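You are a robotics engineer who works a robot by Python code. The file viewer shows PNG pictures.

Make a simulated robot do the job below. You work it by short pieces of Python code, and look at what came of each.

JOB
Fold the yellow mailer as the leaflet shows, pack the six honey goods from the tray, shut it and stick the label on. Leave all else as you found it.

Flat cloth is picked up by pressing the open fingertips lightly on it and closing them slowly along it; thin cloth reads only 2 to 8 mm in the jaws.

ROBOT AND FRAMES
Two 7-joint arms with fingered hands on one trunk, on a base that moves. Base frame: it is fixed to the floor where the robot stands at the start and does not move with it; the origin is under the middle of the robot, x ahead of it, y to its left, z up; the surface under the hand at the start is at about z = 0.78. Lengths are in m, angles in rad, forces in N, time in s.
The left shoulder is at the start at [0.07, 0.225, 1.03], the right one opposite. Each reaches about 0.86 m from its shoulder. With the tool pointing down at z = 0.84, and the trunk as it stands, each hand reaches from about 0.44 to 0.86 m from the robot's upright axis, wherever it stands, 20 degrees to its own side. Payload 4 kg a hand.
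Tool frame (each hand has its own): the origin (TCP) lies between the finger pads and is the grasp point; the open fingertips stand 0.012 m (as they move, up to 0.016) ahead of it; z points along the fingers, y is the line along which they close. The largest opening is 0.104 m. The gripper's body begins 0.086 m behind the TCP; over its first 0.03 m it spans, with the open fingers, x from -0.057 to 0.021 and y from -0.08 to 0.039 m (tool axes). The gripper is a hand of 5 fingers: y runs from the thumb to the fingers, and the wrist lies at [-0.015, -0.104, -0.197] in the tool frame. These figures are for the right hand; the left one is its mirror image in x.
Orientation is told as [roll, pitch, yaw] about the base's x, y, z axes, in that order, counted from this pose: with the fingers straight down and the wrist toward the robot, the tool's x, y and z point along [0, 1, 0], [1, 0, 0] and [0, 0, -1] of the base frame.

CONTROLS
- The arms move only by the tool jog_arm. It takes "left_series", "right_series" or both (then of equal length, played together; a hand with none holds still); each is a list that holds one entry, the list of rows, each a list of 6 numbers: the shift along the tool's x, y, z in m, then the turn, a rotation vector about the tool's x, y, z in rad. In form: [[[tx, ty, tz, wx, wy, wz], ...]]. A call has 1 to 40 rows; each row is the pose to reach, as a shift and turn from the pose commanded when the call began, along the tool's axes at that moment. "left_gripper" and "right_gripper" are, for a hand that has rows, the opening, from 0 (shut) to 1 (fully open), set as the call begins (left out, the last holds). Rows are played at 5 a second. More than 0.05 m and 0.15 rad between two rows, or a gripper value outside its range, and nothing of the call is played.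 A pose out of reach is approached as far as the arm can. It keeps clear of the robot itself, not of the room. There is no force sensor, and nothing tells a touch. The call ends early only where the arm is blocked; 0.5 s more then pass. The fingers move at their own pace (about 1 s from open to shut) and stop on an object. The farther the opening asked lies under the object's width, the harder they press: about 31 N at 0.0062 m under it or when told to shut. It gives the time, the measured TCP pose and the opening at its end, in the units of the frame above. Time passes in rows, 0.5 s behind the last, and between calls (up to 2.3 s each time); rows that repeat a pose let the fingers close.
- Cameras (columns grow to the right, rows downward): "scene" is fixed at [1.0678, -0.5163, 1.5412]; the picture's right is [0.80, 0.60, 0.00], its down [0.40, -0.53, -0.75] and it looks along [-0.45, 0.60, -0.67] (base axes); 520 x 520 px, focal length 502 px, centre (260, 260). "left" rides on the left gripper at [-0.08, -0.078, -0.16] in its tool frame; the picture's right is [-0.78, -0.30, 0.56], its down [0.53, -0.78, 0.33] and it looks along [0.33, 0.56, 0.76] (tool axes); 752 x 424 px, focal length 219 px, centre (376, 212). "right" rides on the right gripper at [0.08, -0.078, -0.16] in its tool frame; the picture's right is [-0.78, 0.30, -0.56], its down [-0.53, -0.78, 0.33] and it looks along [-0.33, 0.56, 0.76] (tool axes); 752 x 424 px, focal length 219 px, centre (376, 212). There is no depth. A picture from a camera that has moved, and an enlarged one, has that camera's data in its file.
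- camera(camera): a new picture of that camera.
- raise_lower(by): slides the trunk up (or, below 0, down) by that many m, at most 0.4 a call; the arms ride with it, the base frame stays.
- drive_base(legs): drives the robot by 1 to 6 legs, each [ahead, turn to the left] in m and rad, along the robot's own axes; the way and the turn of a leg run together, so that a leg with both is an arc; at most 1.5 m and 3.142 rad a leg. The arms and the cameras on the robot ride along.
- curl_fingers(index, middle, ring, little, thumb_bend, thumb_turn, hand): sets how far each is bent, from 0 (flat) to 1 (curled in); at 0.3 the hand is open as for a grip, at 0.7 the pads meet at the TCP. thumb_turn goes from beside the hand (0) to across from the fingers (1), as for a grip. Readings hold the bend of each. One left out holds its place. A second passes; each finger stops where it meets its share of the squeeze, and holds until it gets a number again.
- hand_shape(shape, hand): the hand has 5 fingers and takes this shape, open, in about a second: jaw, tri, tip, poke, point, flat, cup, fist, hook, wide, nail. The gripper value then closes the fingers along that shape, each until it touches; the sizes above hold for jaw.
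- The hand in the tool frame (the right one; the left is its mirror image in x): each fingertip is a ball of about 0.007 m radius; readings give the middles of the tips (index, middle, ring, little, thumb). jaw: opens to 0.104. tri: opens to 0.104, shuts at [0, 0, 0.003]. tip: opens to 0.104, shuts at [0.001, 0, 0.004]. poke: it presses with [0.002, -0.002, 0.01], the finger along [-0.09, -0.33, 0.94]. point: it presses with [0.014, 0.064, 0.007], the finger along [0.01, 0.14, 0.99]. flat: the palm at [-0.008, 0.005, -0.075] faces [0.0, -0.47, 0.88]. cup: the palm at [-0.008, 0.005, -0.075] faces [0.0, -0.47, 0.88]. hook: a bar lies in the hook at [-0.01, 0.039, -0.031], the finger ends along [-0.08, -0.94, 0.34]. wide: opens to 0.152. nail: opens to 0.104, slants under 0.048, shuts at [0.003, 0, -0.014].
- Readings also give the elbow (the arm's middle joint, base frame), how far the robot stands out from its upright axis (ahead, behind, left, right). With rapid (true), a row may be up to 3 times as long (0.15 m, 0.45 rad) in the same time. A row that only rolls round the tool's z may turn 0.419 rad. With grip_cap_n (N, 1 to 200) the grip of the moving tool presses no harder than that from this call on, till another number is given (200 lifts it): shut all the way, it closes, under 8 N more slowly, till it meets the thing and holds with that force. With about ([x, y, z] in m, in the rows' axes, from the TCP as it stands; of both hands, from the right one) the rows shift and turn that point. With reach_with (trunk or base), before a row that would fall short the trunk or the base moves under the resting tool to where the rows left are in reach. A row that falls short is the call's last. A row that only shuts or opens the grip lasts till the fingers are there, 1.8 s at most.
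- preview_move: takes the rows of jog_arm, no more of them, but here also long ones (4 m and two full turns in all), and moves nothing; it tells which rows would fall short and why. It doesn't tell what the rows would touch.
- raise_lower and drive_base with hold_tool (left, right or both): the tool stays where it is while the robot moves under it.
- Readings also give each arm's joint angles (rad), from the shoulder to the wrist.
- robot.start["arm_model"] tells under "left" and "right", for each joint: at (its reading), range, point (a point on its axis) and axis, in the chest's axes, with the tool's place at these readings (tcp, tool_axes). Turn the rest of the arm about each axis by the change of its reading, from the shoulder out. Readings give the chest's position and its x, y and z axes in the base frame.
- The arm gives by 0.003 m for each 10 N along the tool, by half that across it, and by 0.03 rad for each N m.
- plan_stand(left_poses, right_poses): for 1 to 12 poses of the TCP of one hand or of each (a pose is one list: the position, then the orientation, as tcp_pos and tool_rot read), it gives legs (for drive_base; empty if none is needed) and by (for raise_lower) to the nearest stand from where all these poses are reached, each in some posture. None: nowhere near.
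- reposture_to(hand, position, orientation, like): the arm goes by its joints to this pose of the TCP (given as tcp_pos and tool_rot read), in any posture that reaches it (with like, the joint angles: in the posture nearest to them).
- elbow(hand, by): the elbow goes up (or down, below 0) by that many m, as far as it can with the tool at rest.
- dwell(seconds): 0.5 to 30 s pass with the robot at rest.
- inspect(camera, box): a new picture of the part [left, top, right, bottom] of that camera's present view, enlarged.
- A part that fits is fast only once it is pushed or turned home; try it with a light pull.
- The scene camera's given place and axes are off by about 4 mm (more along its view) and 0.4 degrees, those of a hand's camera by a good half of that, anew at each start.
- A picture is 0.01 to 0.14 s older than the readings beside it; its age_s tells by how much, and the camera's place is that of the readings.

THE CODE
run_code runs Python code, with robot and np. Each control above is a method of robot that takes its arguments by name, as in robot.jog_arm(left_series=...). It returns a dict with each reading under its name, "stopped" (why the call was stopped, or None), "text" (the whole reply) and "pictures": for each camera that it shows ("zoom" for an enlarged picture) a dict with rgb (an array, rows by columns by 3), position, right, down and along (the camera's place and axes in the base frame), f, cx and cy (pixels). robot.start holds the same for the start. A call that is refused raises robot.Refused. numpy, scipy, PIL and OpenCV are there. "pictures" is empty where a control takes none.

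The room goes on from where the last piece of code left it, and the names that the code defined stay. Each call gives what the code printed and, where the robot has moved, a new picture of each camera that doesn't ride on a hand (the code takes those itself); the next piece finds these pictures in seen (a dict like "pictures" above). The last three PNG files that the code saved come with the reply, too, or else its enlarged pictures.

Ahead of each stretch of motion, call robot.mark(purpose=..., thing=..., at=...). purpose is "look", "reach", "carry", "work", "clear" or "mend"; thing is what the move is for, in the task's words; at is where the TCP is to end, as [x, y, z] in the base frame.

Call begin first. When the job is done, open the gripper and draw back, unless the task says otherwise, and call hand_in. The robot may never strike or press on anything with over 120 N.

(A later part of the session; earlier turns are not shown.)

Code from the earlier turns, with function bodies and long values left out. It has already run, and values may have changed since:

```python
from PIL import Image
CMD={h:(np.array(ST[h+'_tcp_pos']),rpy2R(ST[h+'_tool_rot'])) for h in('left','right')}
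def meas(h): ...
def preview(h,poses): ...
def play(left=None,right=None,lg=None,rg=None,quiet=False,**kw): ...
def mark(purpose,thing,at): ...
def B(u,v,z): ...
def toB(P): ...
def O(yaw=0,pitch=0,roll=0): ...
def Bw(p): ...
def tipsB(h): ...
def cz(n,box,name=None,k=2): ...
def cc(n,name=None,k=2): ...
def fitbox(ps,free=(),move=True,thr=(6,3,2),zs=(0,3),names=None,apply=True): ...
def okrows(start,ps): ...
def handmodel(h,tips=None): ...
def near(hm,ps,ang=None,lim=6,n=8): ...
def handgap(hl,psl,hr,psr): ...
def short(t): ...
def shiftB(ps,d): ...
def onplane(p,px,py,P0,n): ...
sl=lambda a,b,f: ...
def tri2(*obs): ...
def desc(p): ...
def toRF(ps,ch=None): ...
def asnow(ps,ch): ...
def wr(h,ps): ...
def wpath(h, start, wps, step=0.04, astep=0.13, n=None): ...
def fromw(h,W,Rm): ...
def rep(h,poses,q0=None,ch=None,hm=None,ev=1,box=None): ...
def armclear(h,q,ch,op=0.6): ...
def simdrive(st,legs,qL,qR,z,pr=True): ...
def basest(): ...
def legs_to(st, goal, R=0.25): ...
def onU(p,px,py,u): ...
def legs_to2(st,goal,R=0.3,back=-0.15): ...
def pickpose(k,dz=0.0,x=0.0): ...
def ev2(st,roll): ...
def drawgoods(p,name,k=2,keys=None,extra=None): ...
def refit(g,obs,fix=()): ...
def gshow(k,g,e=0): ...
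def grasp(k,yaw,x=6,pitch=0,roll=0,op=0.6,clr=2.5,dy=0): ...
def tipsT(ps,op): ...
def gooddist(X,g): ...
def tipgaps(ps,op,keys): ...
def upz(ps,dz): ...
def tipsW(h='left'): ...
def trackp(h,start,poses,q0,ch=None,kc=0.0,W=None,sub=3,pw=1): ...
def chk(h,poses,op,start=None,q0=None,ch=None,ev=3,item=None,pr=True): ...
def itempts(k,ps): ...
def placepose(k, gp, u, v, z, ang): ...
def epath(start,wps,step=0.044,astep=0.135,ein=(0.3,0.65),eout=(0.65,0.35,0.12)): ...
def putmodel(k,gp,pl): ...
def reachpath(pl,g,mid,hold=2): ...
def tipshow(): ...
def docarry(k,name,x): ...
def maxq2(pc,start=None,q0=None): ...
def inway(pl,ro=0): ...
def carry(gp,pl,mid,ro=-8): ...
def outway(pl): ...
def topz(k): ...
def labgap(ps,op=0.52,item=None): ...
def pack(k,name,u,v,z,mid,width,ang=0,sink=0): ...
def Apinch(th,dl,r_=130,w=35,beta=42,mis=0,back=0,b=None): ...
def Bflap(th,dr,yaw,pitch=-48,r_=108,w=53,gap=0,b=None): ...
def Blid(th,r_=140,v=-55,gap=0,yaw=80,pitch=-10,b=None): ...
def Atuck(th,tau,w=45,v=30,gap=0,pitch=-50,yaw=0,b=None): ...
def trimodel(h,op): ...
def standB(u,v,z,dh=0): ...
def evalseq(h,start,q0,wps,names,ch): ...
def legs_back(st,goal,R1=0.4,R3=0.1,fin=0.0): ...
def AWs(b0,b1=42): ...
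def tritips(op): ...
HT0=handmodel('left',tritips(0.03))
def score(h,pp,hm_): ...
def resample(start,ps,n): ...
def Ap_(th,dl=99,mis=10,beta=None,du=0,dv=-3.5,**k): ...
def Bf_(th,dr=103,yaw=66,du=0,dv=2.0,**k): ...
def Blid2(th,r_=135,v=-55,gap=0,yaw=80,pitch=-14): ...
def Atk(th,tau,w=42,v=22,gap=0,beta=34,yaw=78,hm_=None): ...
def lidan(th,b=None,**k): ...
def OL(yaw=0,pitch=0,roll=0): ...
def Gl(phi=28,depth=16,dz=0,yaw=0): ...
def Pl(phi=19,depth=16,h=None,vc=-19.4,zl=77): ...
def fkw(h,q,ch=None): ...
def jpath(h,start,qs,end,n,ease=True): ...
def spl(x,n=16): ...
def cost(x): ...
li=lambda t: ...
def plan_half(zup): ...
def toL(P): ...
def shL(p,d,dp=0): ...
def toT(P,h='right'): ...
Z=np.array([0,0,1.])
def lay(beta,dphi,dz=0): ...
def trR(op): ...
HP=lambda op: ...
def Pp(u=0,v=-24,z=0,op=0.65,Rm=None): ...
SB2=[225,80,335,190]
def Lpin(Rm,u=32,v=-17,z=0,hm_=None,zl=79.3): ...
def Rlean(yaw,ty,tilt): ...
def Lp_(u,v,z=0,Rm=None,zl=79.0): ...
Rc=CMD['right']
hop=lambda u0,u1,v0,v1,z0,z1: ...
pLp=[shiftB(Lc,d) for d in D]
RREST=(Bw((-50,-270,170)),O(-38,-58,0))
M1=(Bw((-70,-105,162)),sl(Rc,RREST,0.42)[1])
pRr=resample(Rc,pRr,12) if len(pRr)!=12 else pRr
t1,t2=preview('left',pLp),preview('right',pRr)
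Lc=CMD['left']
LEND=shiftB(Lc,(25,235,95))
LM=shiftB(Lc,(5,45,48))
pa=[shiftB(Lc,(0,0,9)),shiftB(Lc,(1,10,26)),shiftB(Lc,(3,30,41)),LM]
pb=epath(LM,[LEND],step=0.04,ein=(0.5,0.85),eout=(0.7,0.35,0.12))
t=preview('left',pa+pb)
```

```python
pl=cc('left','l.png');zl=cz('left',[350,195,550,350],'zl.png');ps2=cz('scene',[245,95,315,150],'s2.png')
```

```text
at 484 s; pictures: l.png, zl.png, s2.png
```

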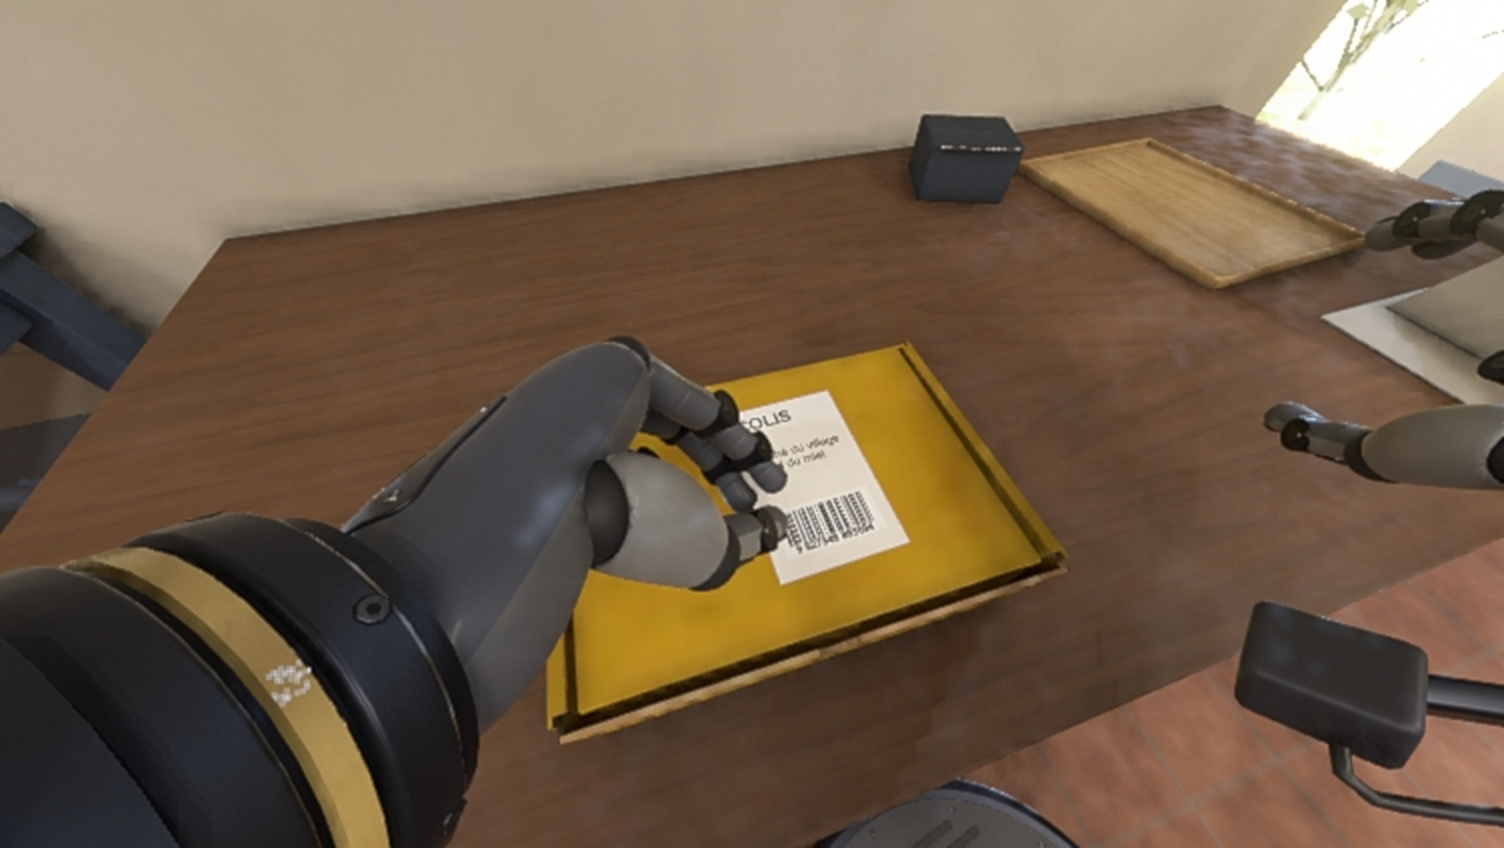

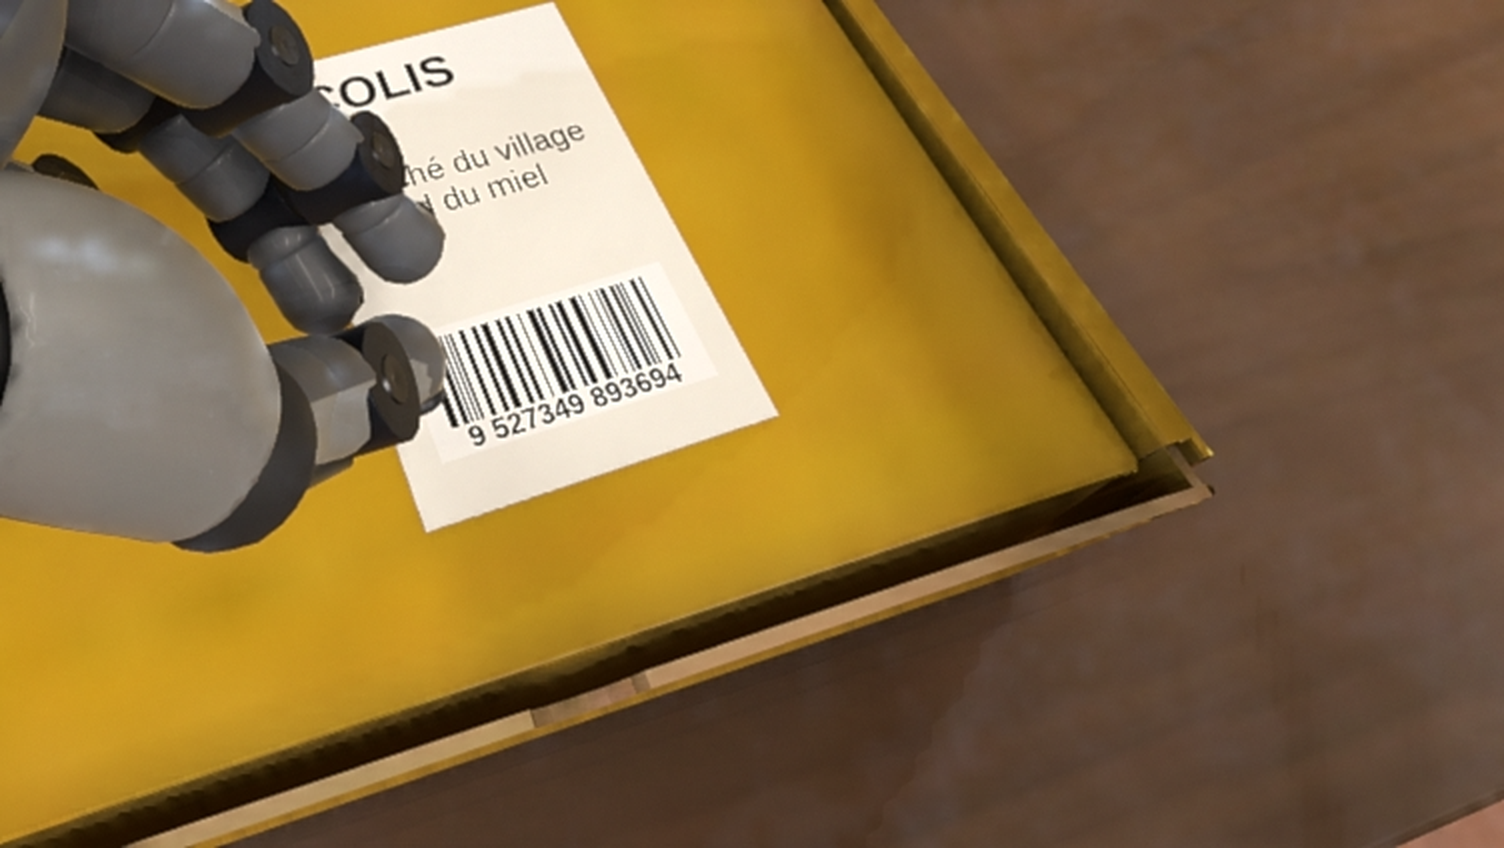

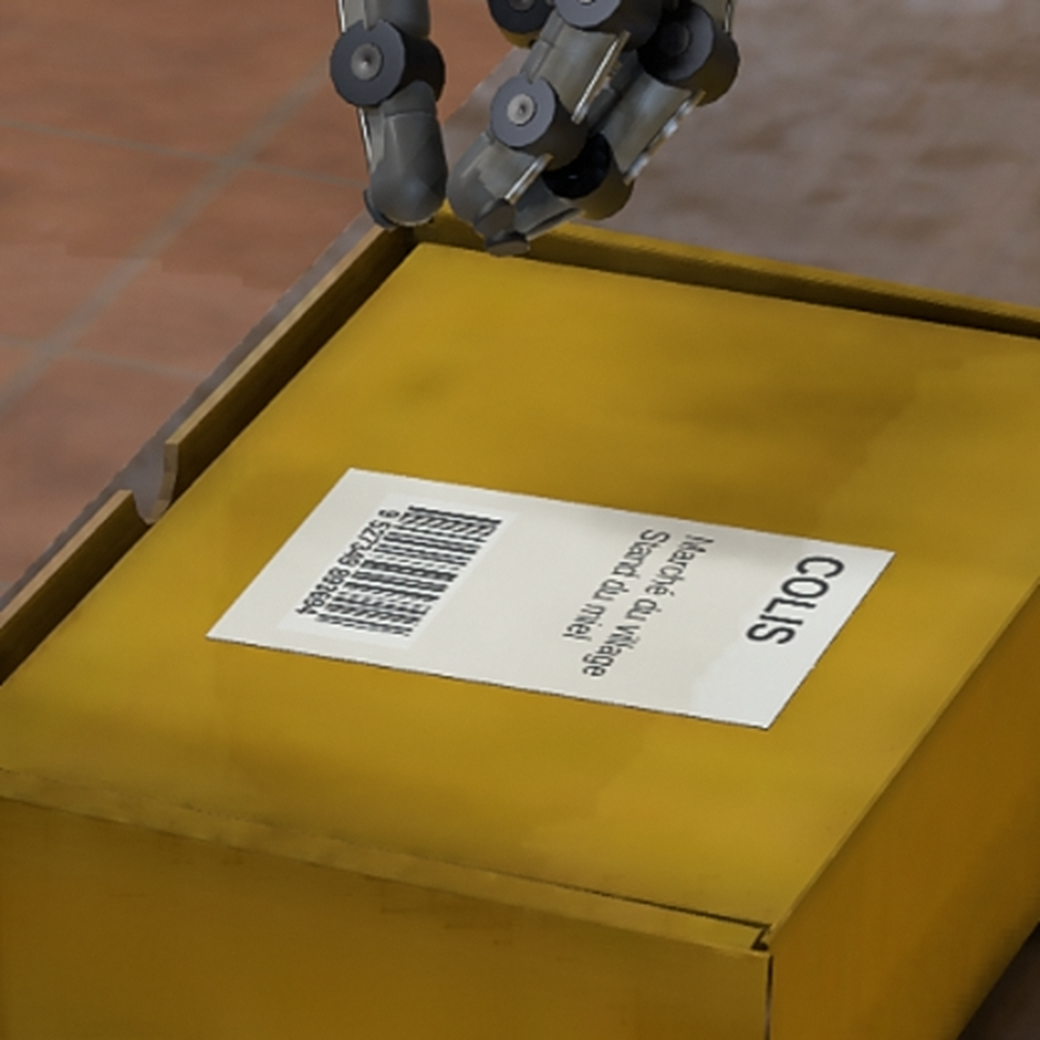

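```python
ps=cz('scene',SB2,'s.png')
fitbox([ps,pl],free=('lid','back','front'),apply=False,thr=(6,3,2))
for k,o in {'nearL':[(zl,427,532),(ps2,351,468)],'nearR':[(zl,779,414),(ps2,206,637)],'farR':[(zl,554,3),(ps2,768,728)],'notchL':[(zl,533,718),(ps2,172,445)],'notchR':[(zl,646,680),(ps2,126,492)]}.items():
    X,e=tri2(*o);print(k,toB(X).round(1),e)
for nm,p_,px,z in [('lidFR',zl,(1135,472),77),('lidFL',pl,(580,714),77),('lidBR',pl,(900,349),79),('frontR',zl,(1212,490),78),('frontL',pl,(561,741),78),('nearL',zl,(427,532),78),('nearR',zl,(779,414),78),('farR',zl,(554,3),79)]:
    print(nm,toB(onplane(p_,*px,B(0,0,z),Z)).round(1))
```

```text
fit dxy,da [-1.04 -0.28  0.2 ] {'lid': 89.3, 'back': 91.1, 'front': 89.4} n [411, 125] of [414, 251] med 0.17
nearL [-56.6  16.   76.6] [0.5, 0.5]
nearR [-54.6 -59.7  76.3] [0.3, 0.3]
farR [ 58.6 -56.9  79.3] [0.6, 0.6]
notchL [-92.1   8.8  78. ] [0.4, 0.4]
notchR [-92.3 -12.7  77.6] [0.2, 0.2]
lidFR [ -85.3 -120.5   77. ]
lidFL [-85.1 118.9  77. ]
lidBR [  82.  -125.7   79. ]
frontR [ -92.7 -131.7   78. ]
frontL [-92.8 126.9  78. ]
nearL [-57.4  16.   78. ]
nearR [-55.4 -59.1  78. ]
farR [ 58.2 -57.2  79. ]
at 484 s; pictures: s.png
```

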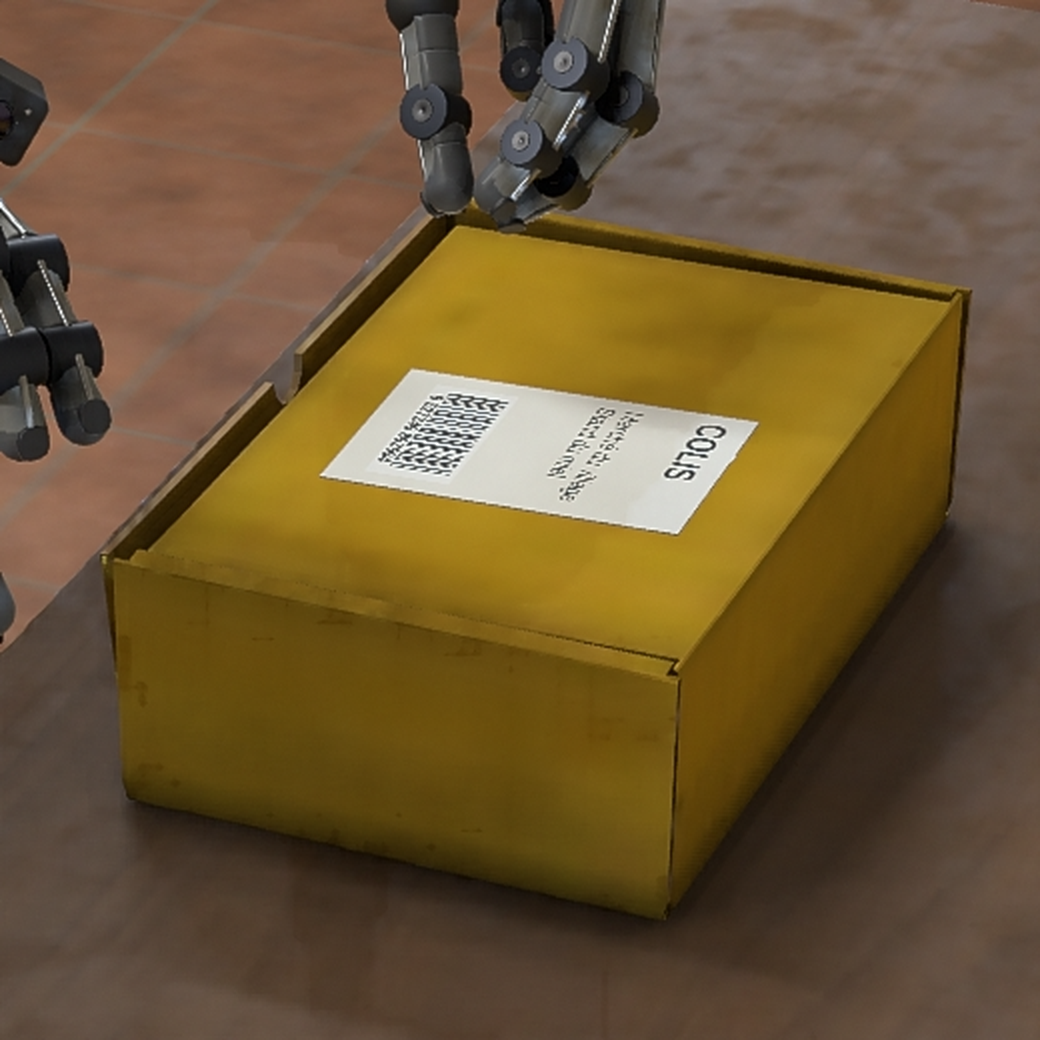

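```python
t=preview('left',pb);print(short(t))
if t.startswith('every'):
    mark('clear','yellow mailer',LEND[0]);r=play(left=pb,right=[CMD['right']]*len(pb),lg=1.0,rg=1.0)
```

```text
every row is in reach
left tcp [0.245  0.8095 0.9681] rpy [-36.6  -1.3  13.7] err mm [ 2.1  1.6 -1.7] deg [0.4 0.  0. ] gap 0.0986 q [ 0.89  1.31 -0.83  1.92  1.75 -0.85  0.48]
right tcp [0.3255 0.3324 0.9496] rpy [  0. -58. -25.] err mm [ 0.   0.8 -0.6] deg [-0.  -0.  -0.3] gap 0.0972 q [ 0.02  0.2  -0.87  2.33 -1.61 -1.73  0.93]
at 486 s; pictures: scene
```

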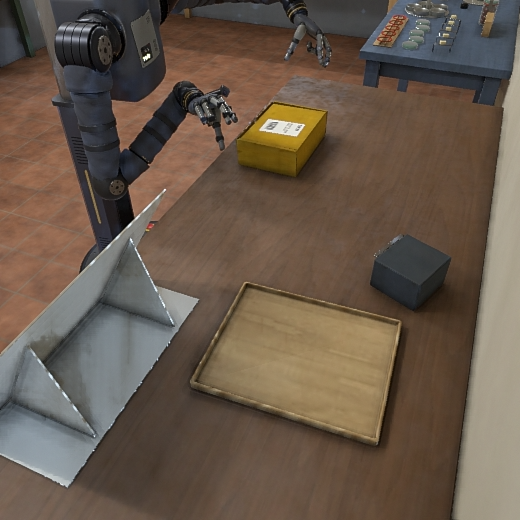

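```python
ps=cz('scene',SB2,'s.png');pl=cc('left','l.png')
a=robot.start['pictures']['scene']['rgb'];b=robot.camera(camera='scene')['pictures']['scene']['rgb']
Image.fromarray(np.concatenate([a,b],1)).resize((2080,1040),Image.LANCZOS).save('cmp.png')
print(near(handmodel('left'),meas('left'),lim=200,n=1),near(handmodel('right'),meas('right'),lim=200,n=1))
```

```text
thumbD-outL:122o camera-front:95o
at 490 s; pictures: s.png, l.png
```

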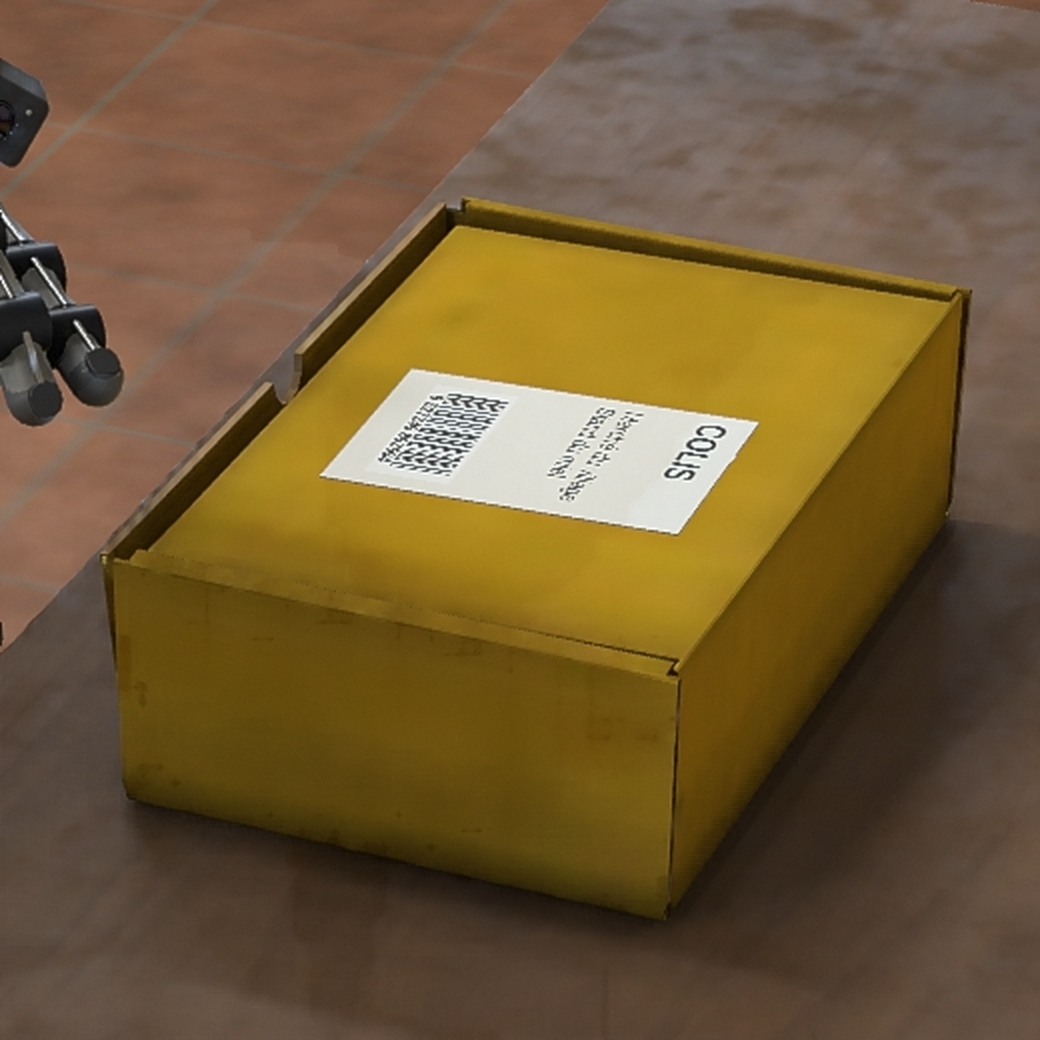

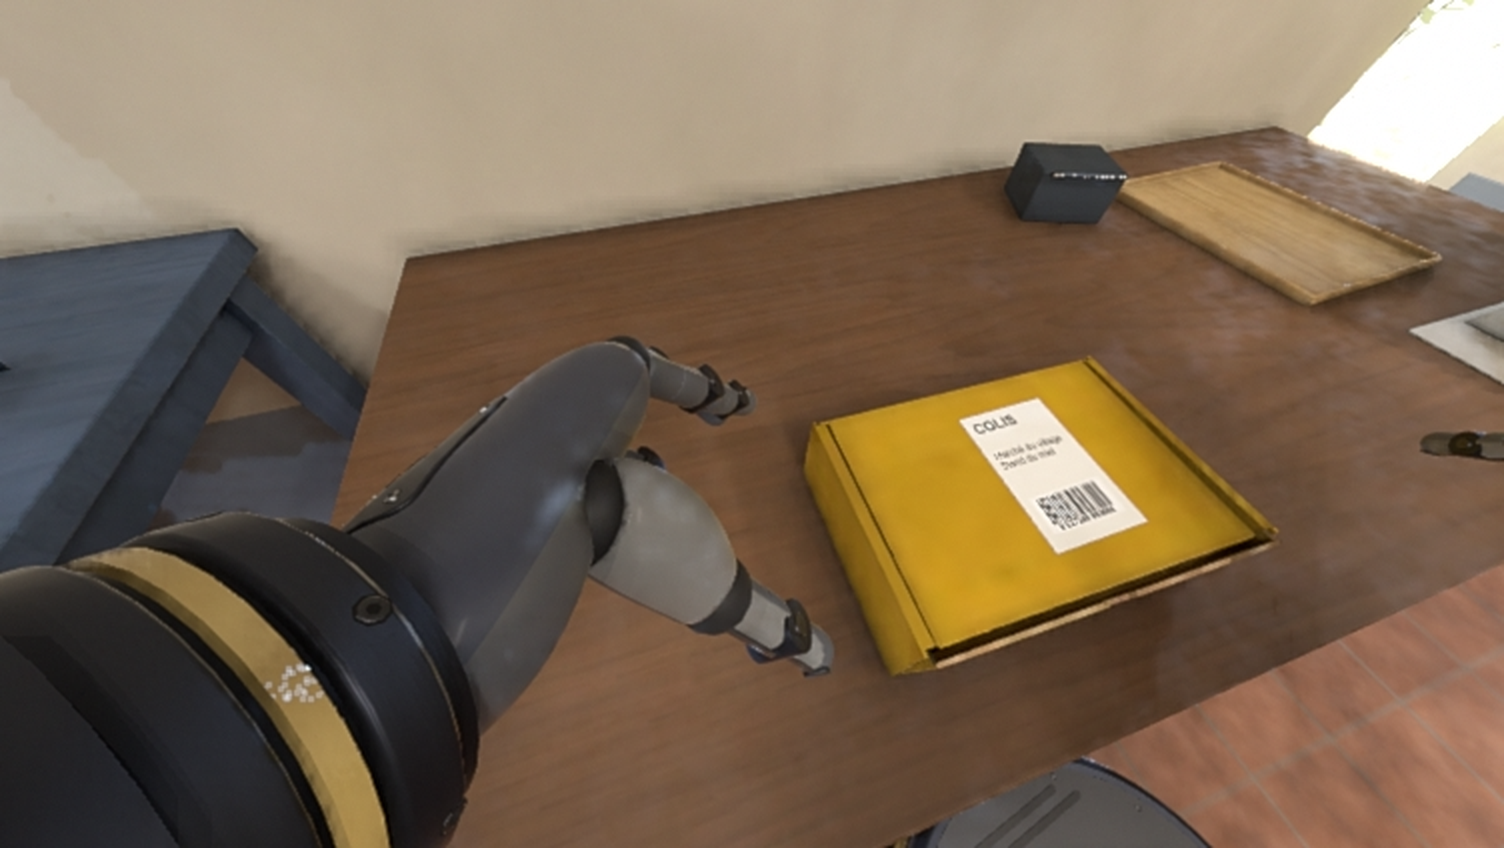

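View /workdir/runs/start0/cmp.png

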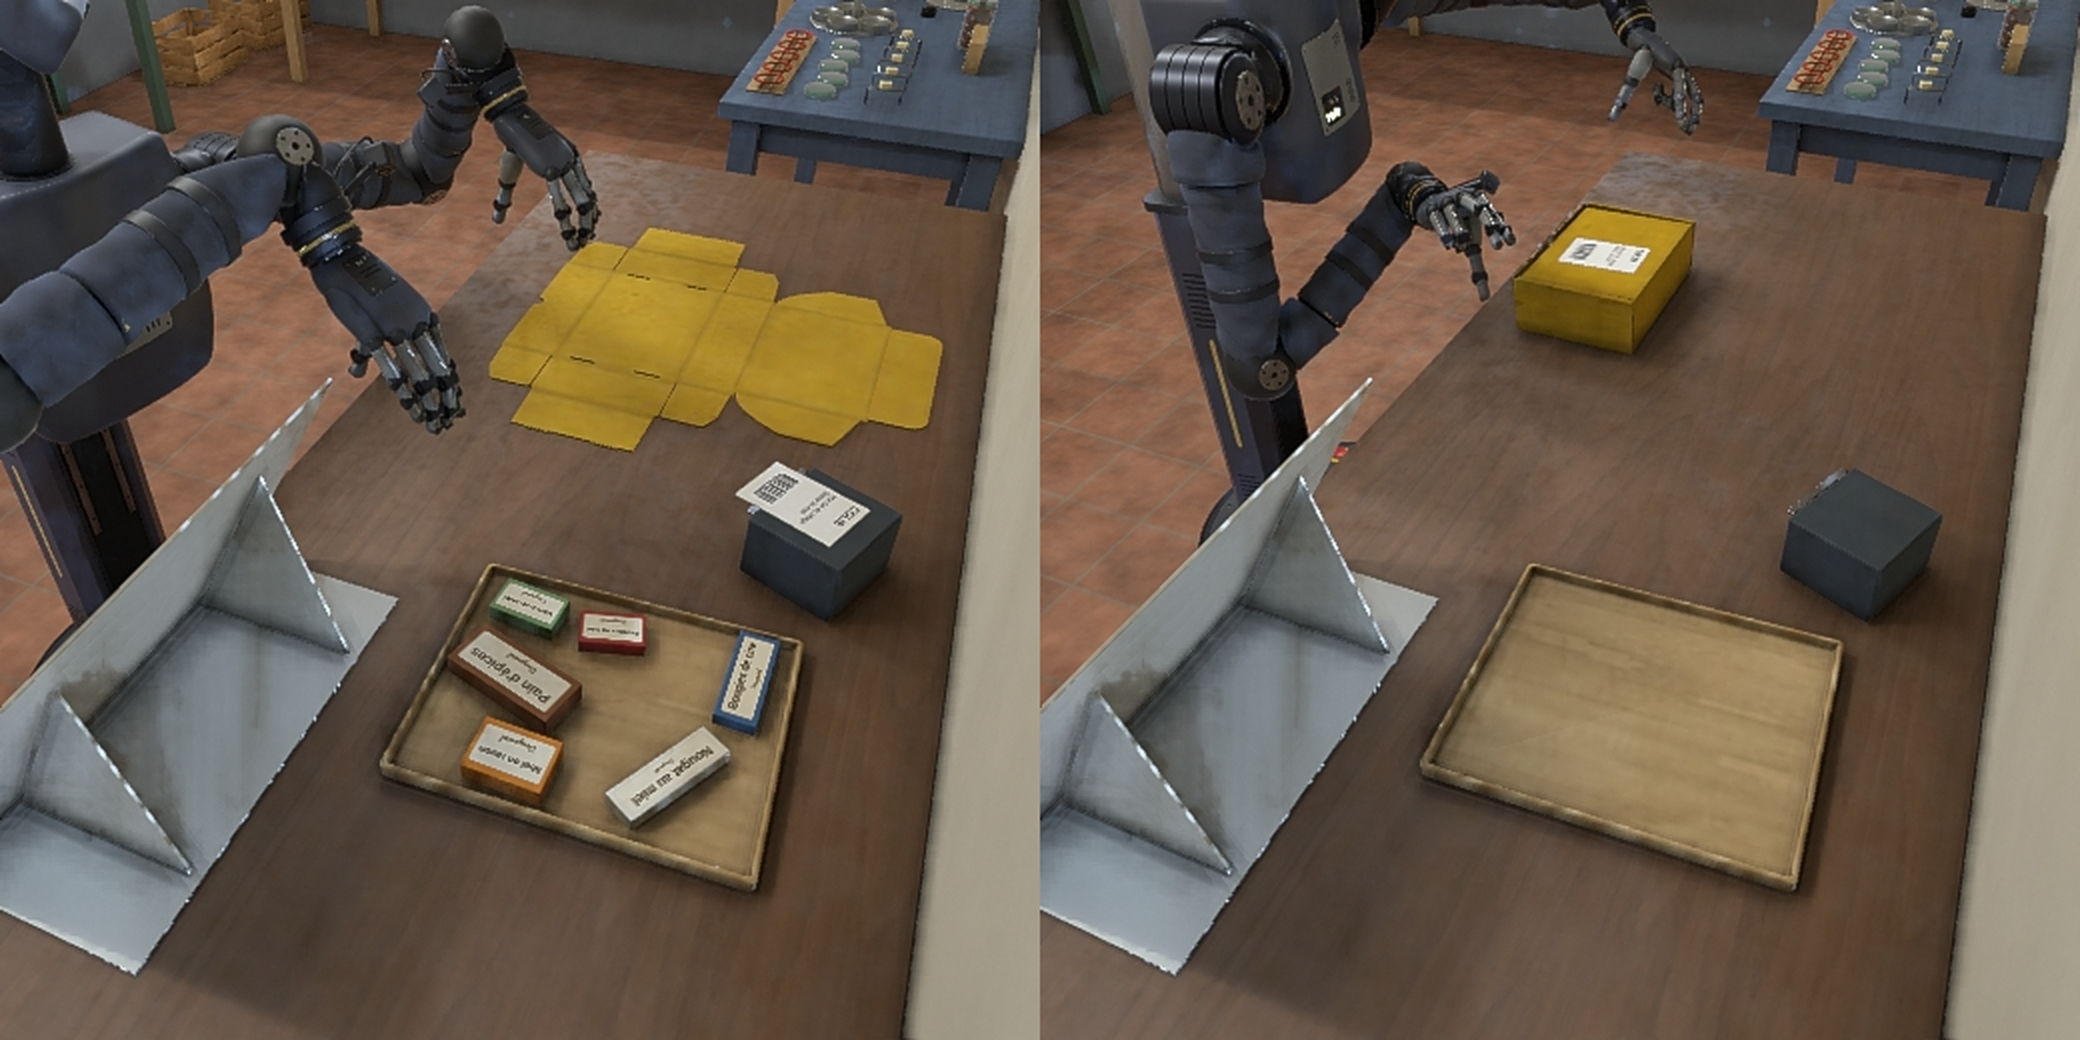

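Request:
hand_in()

```text
Handed in.
```

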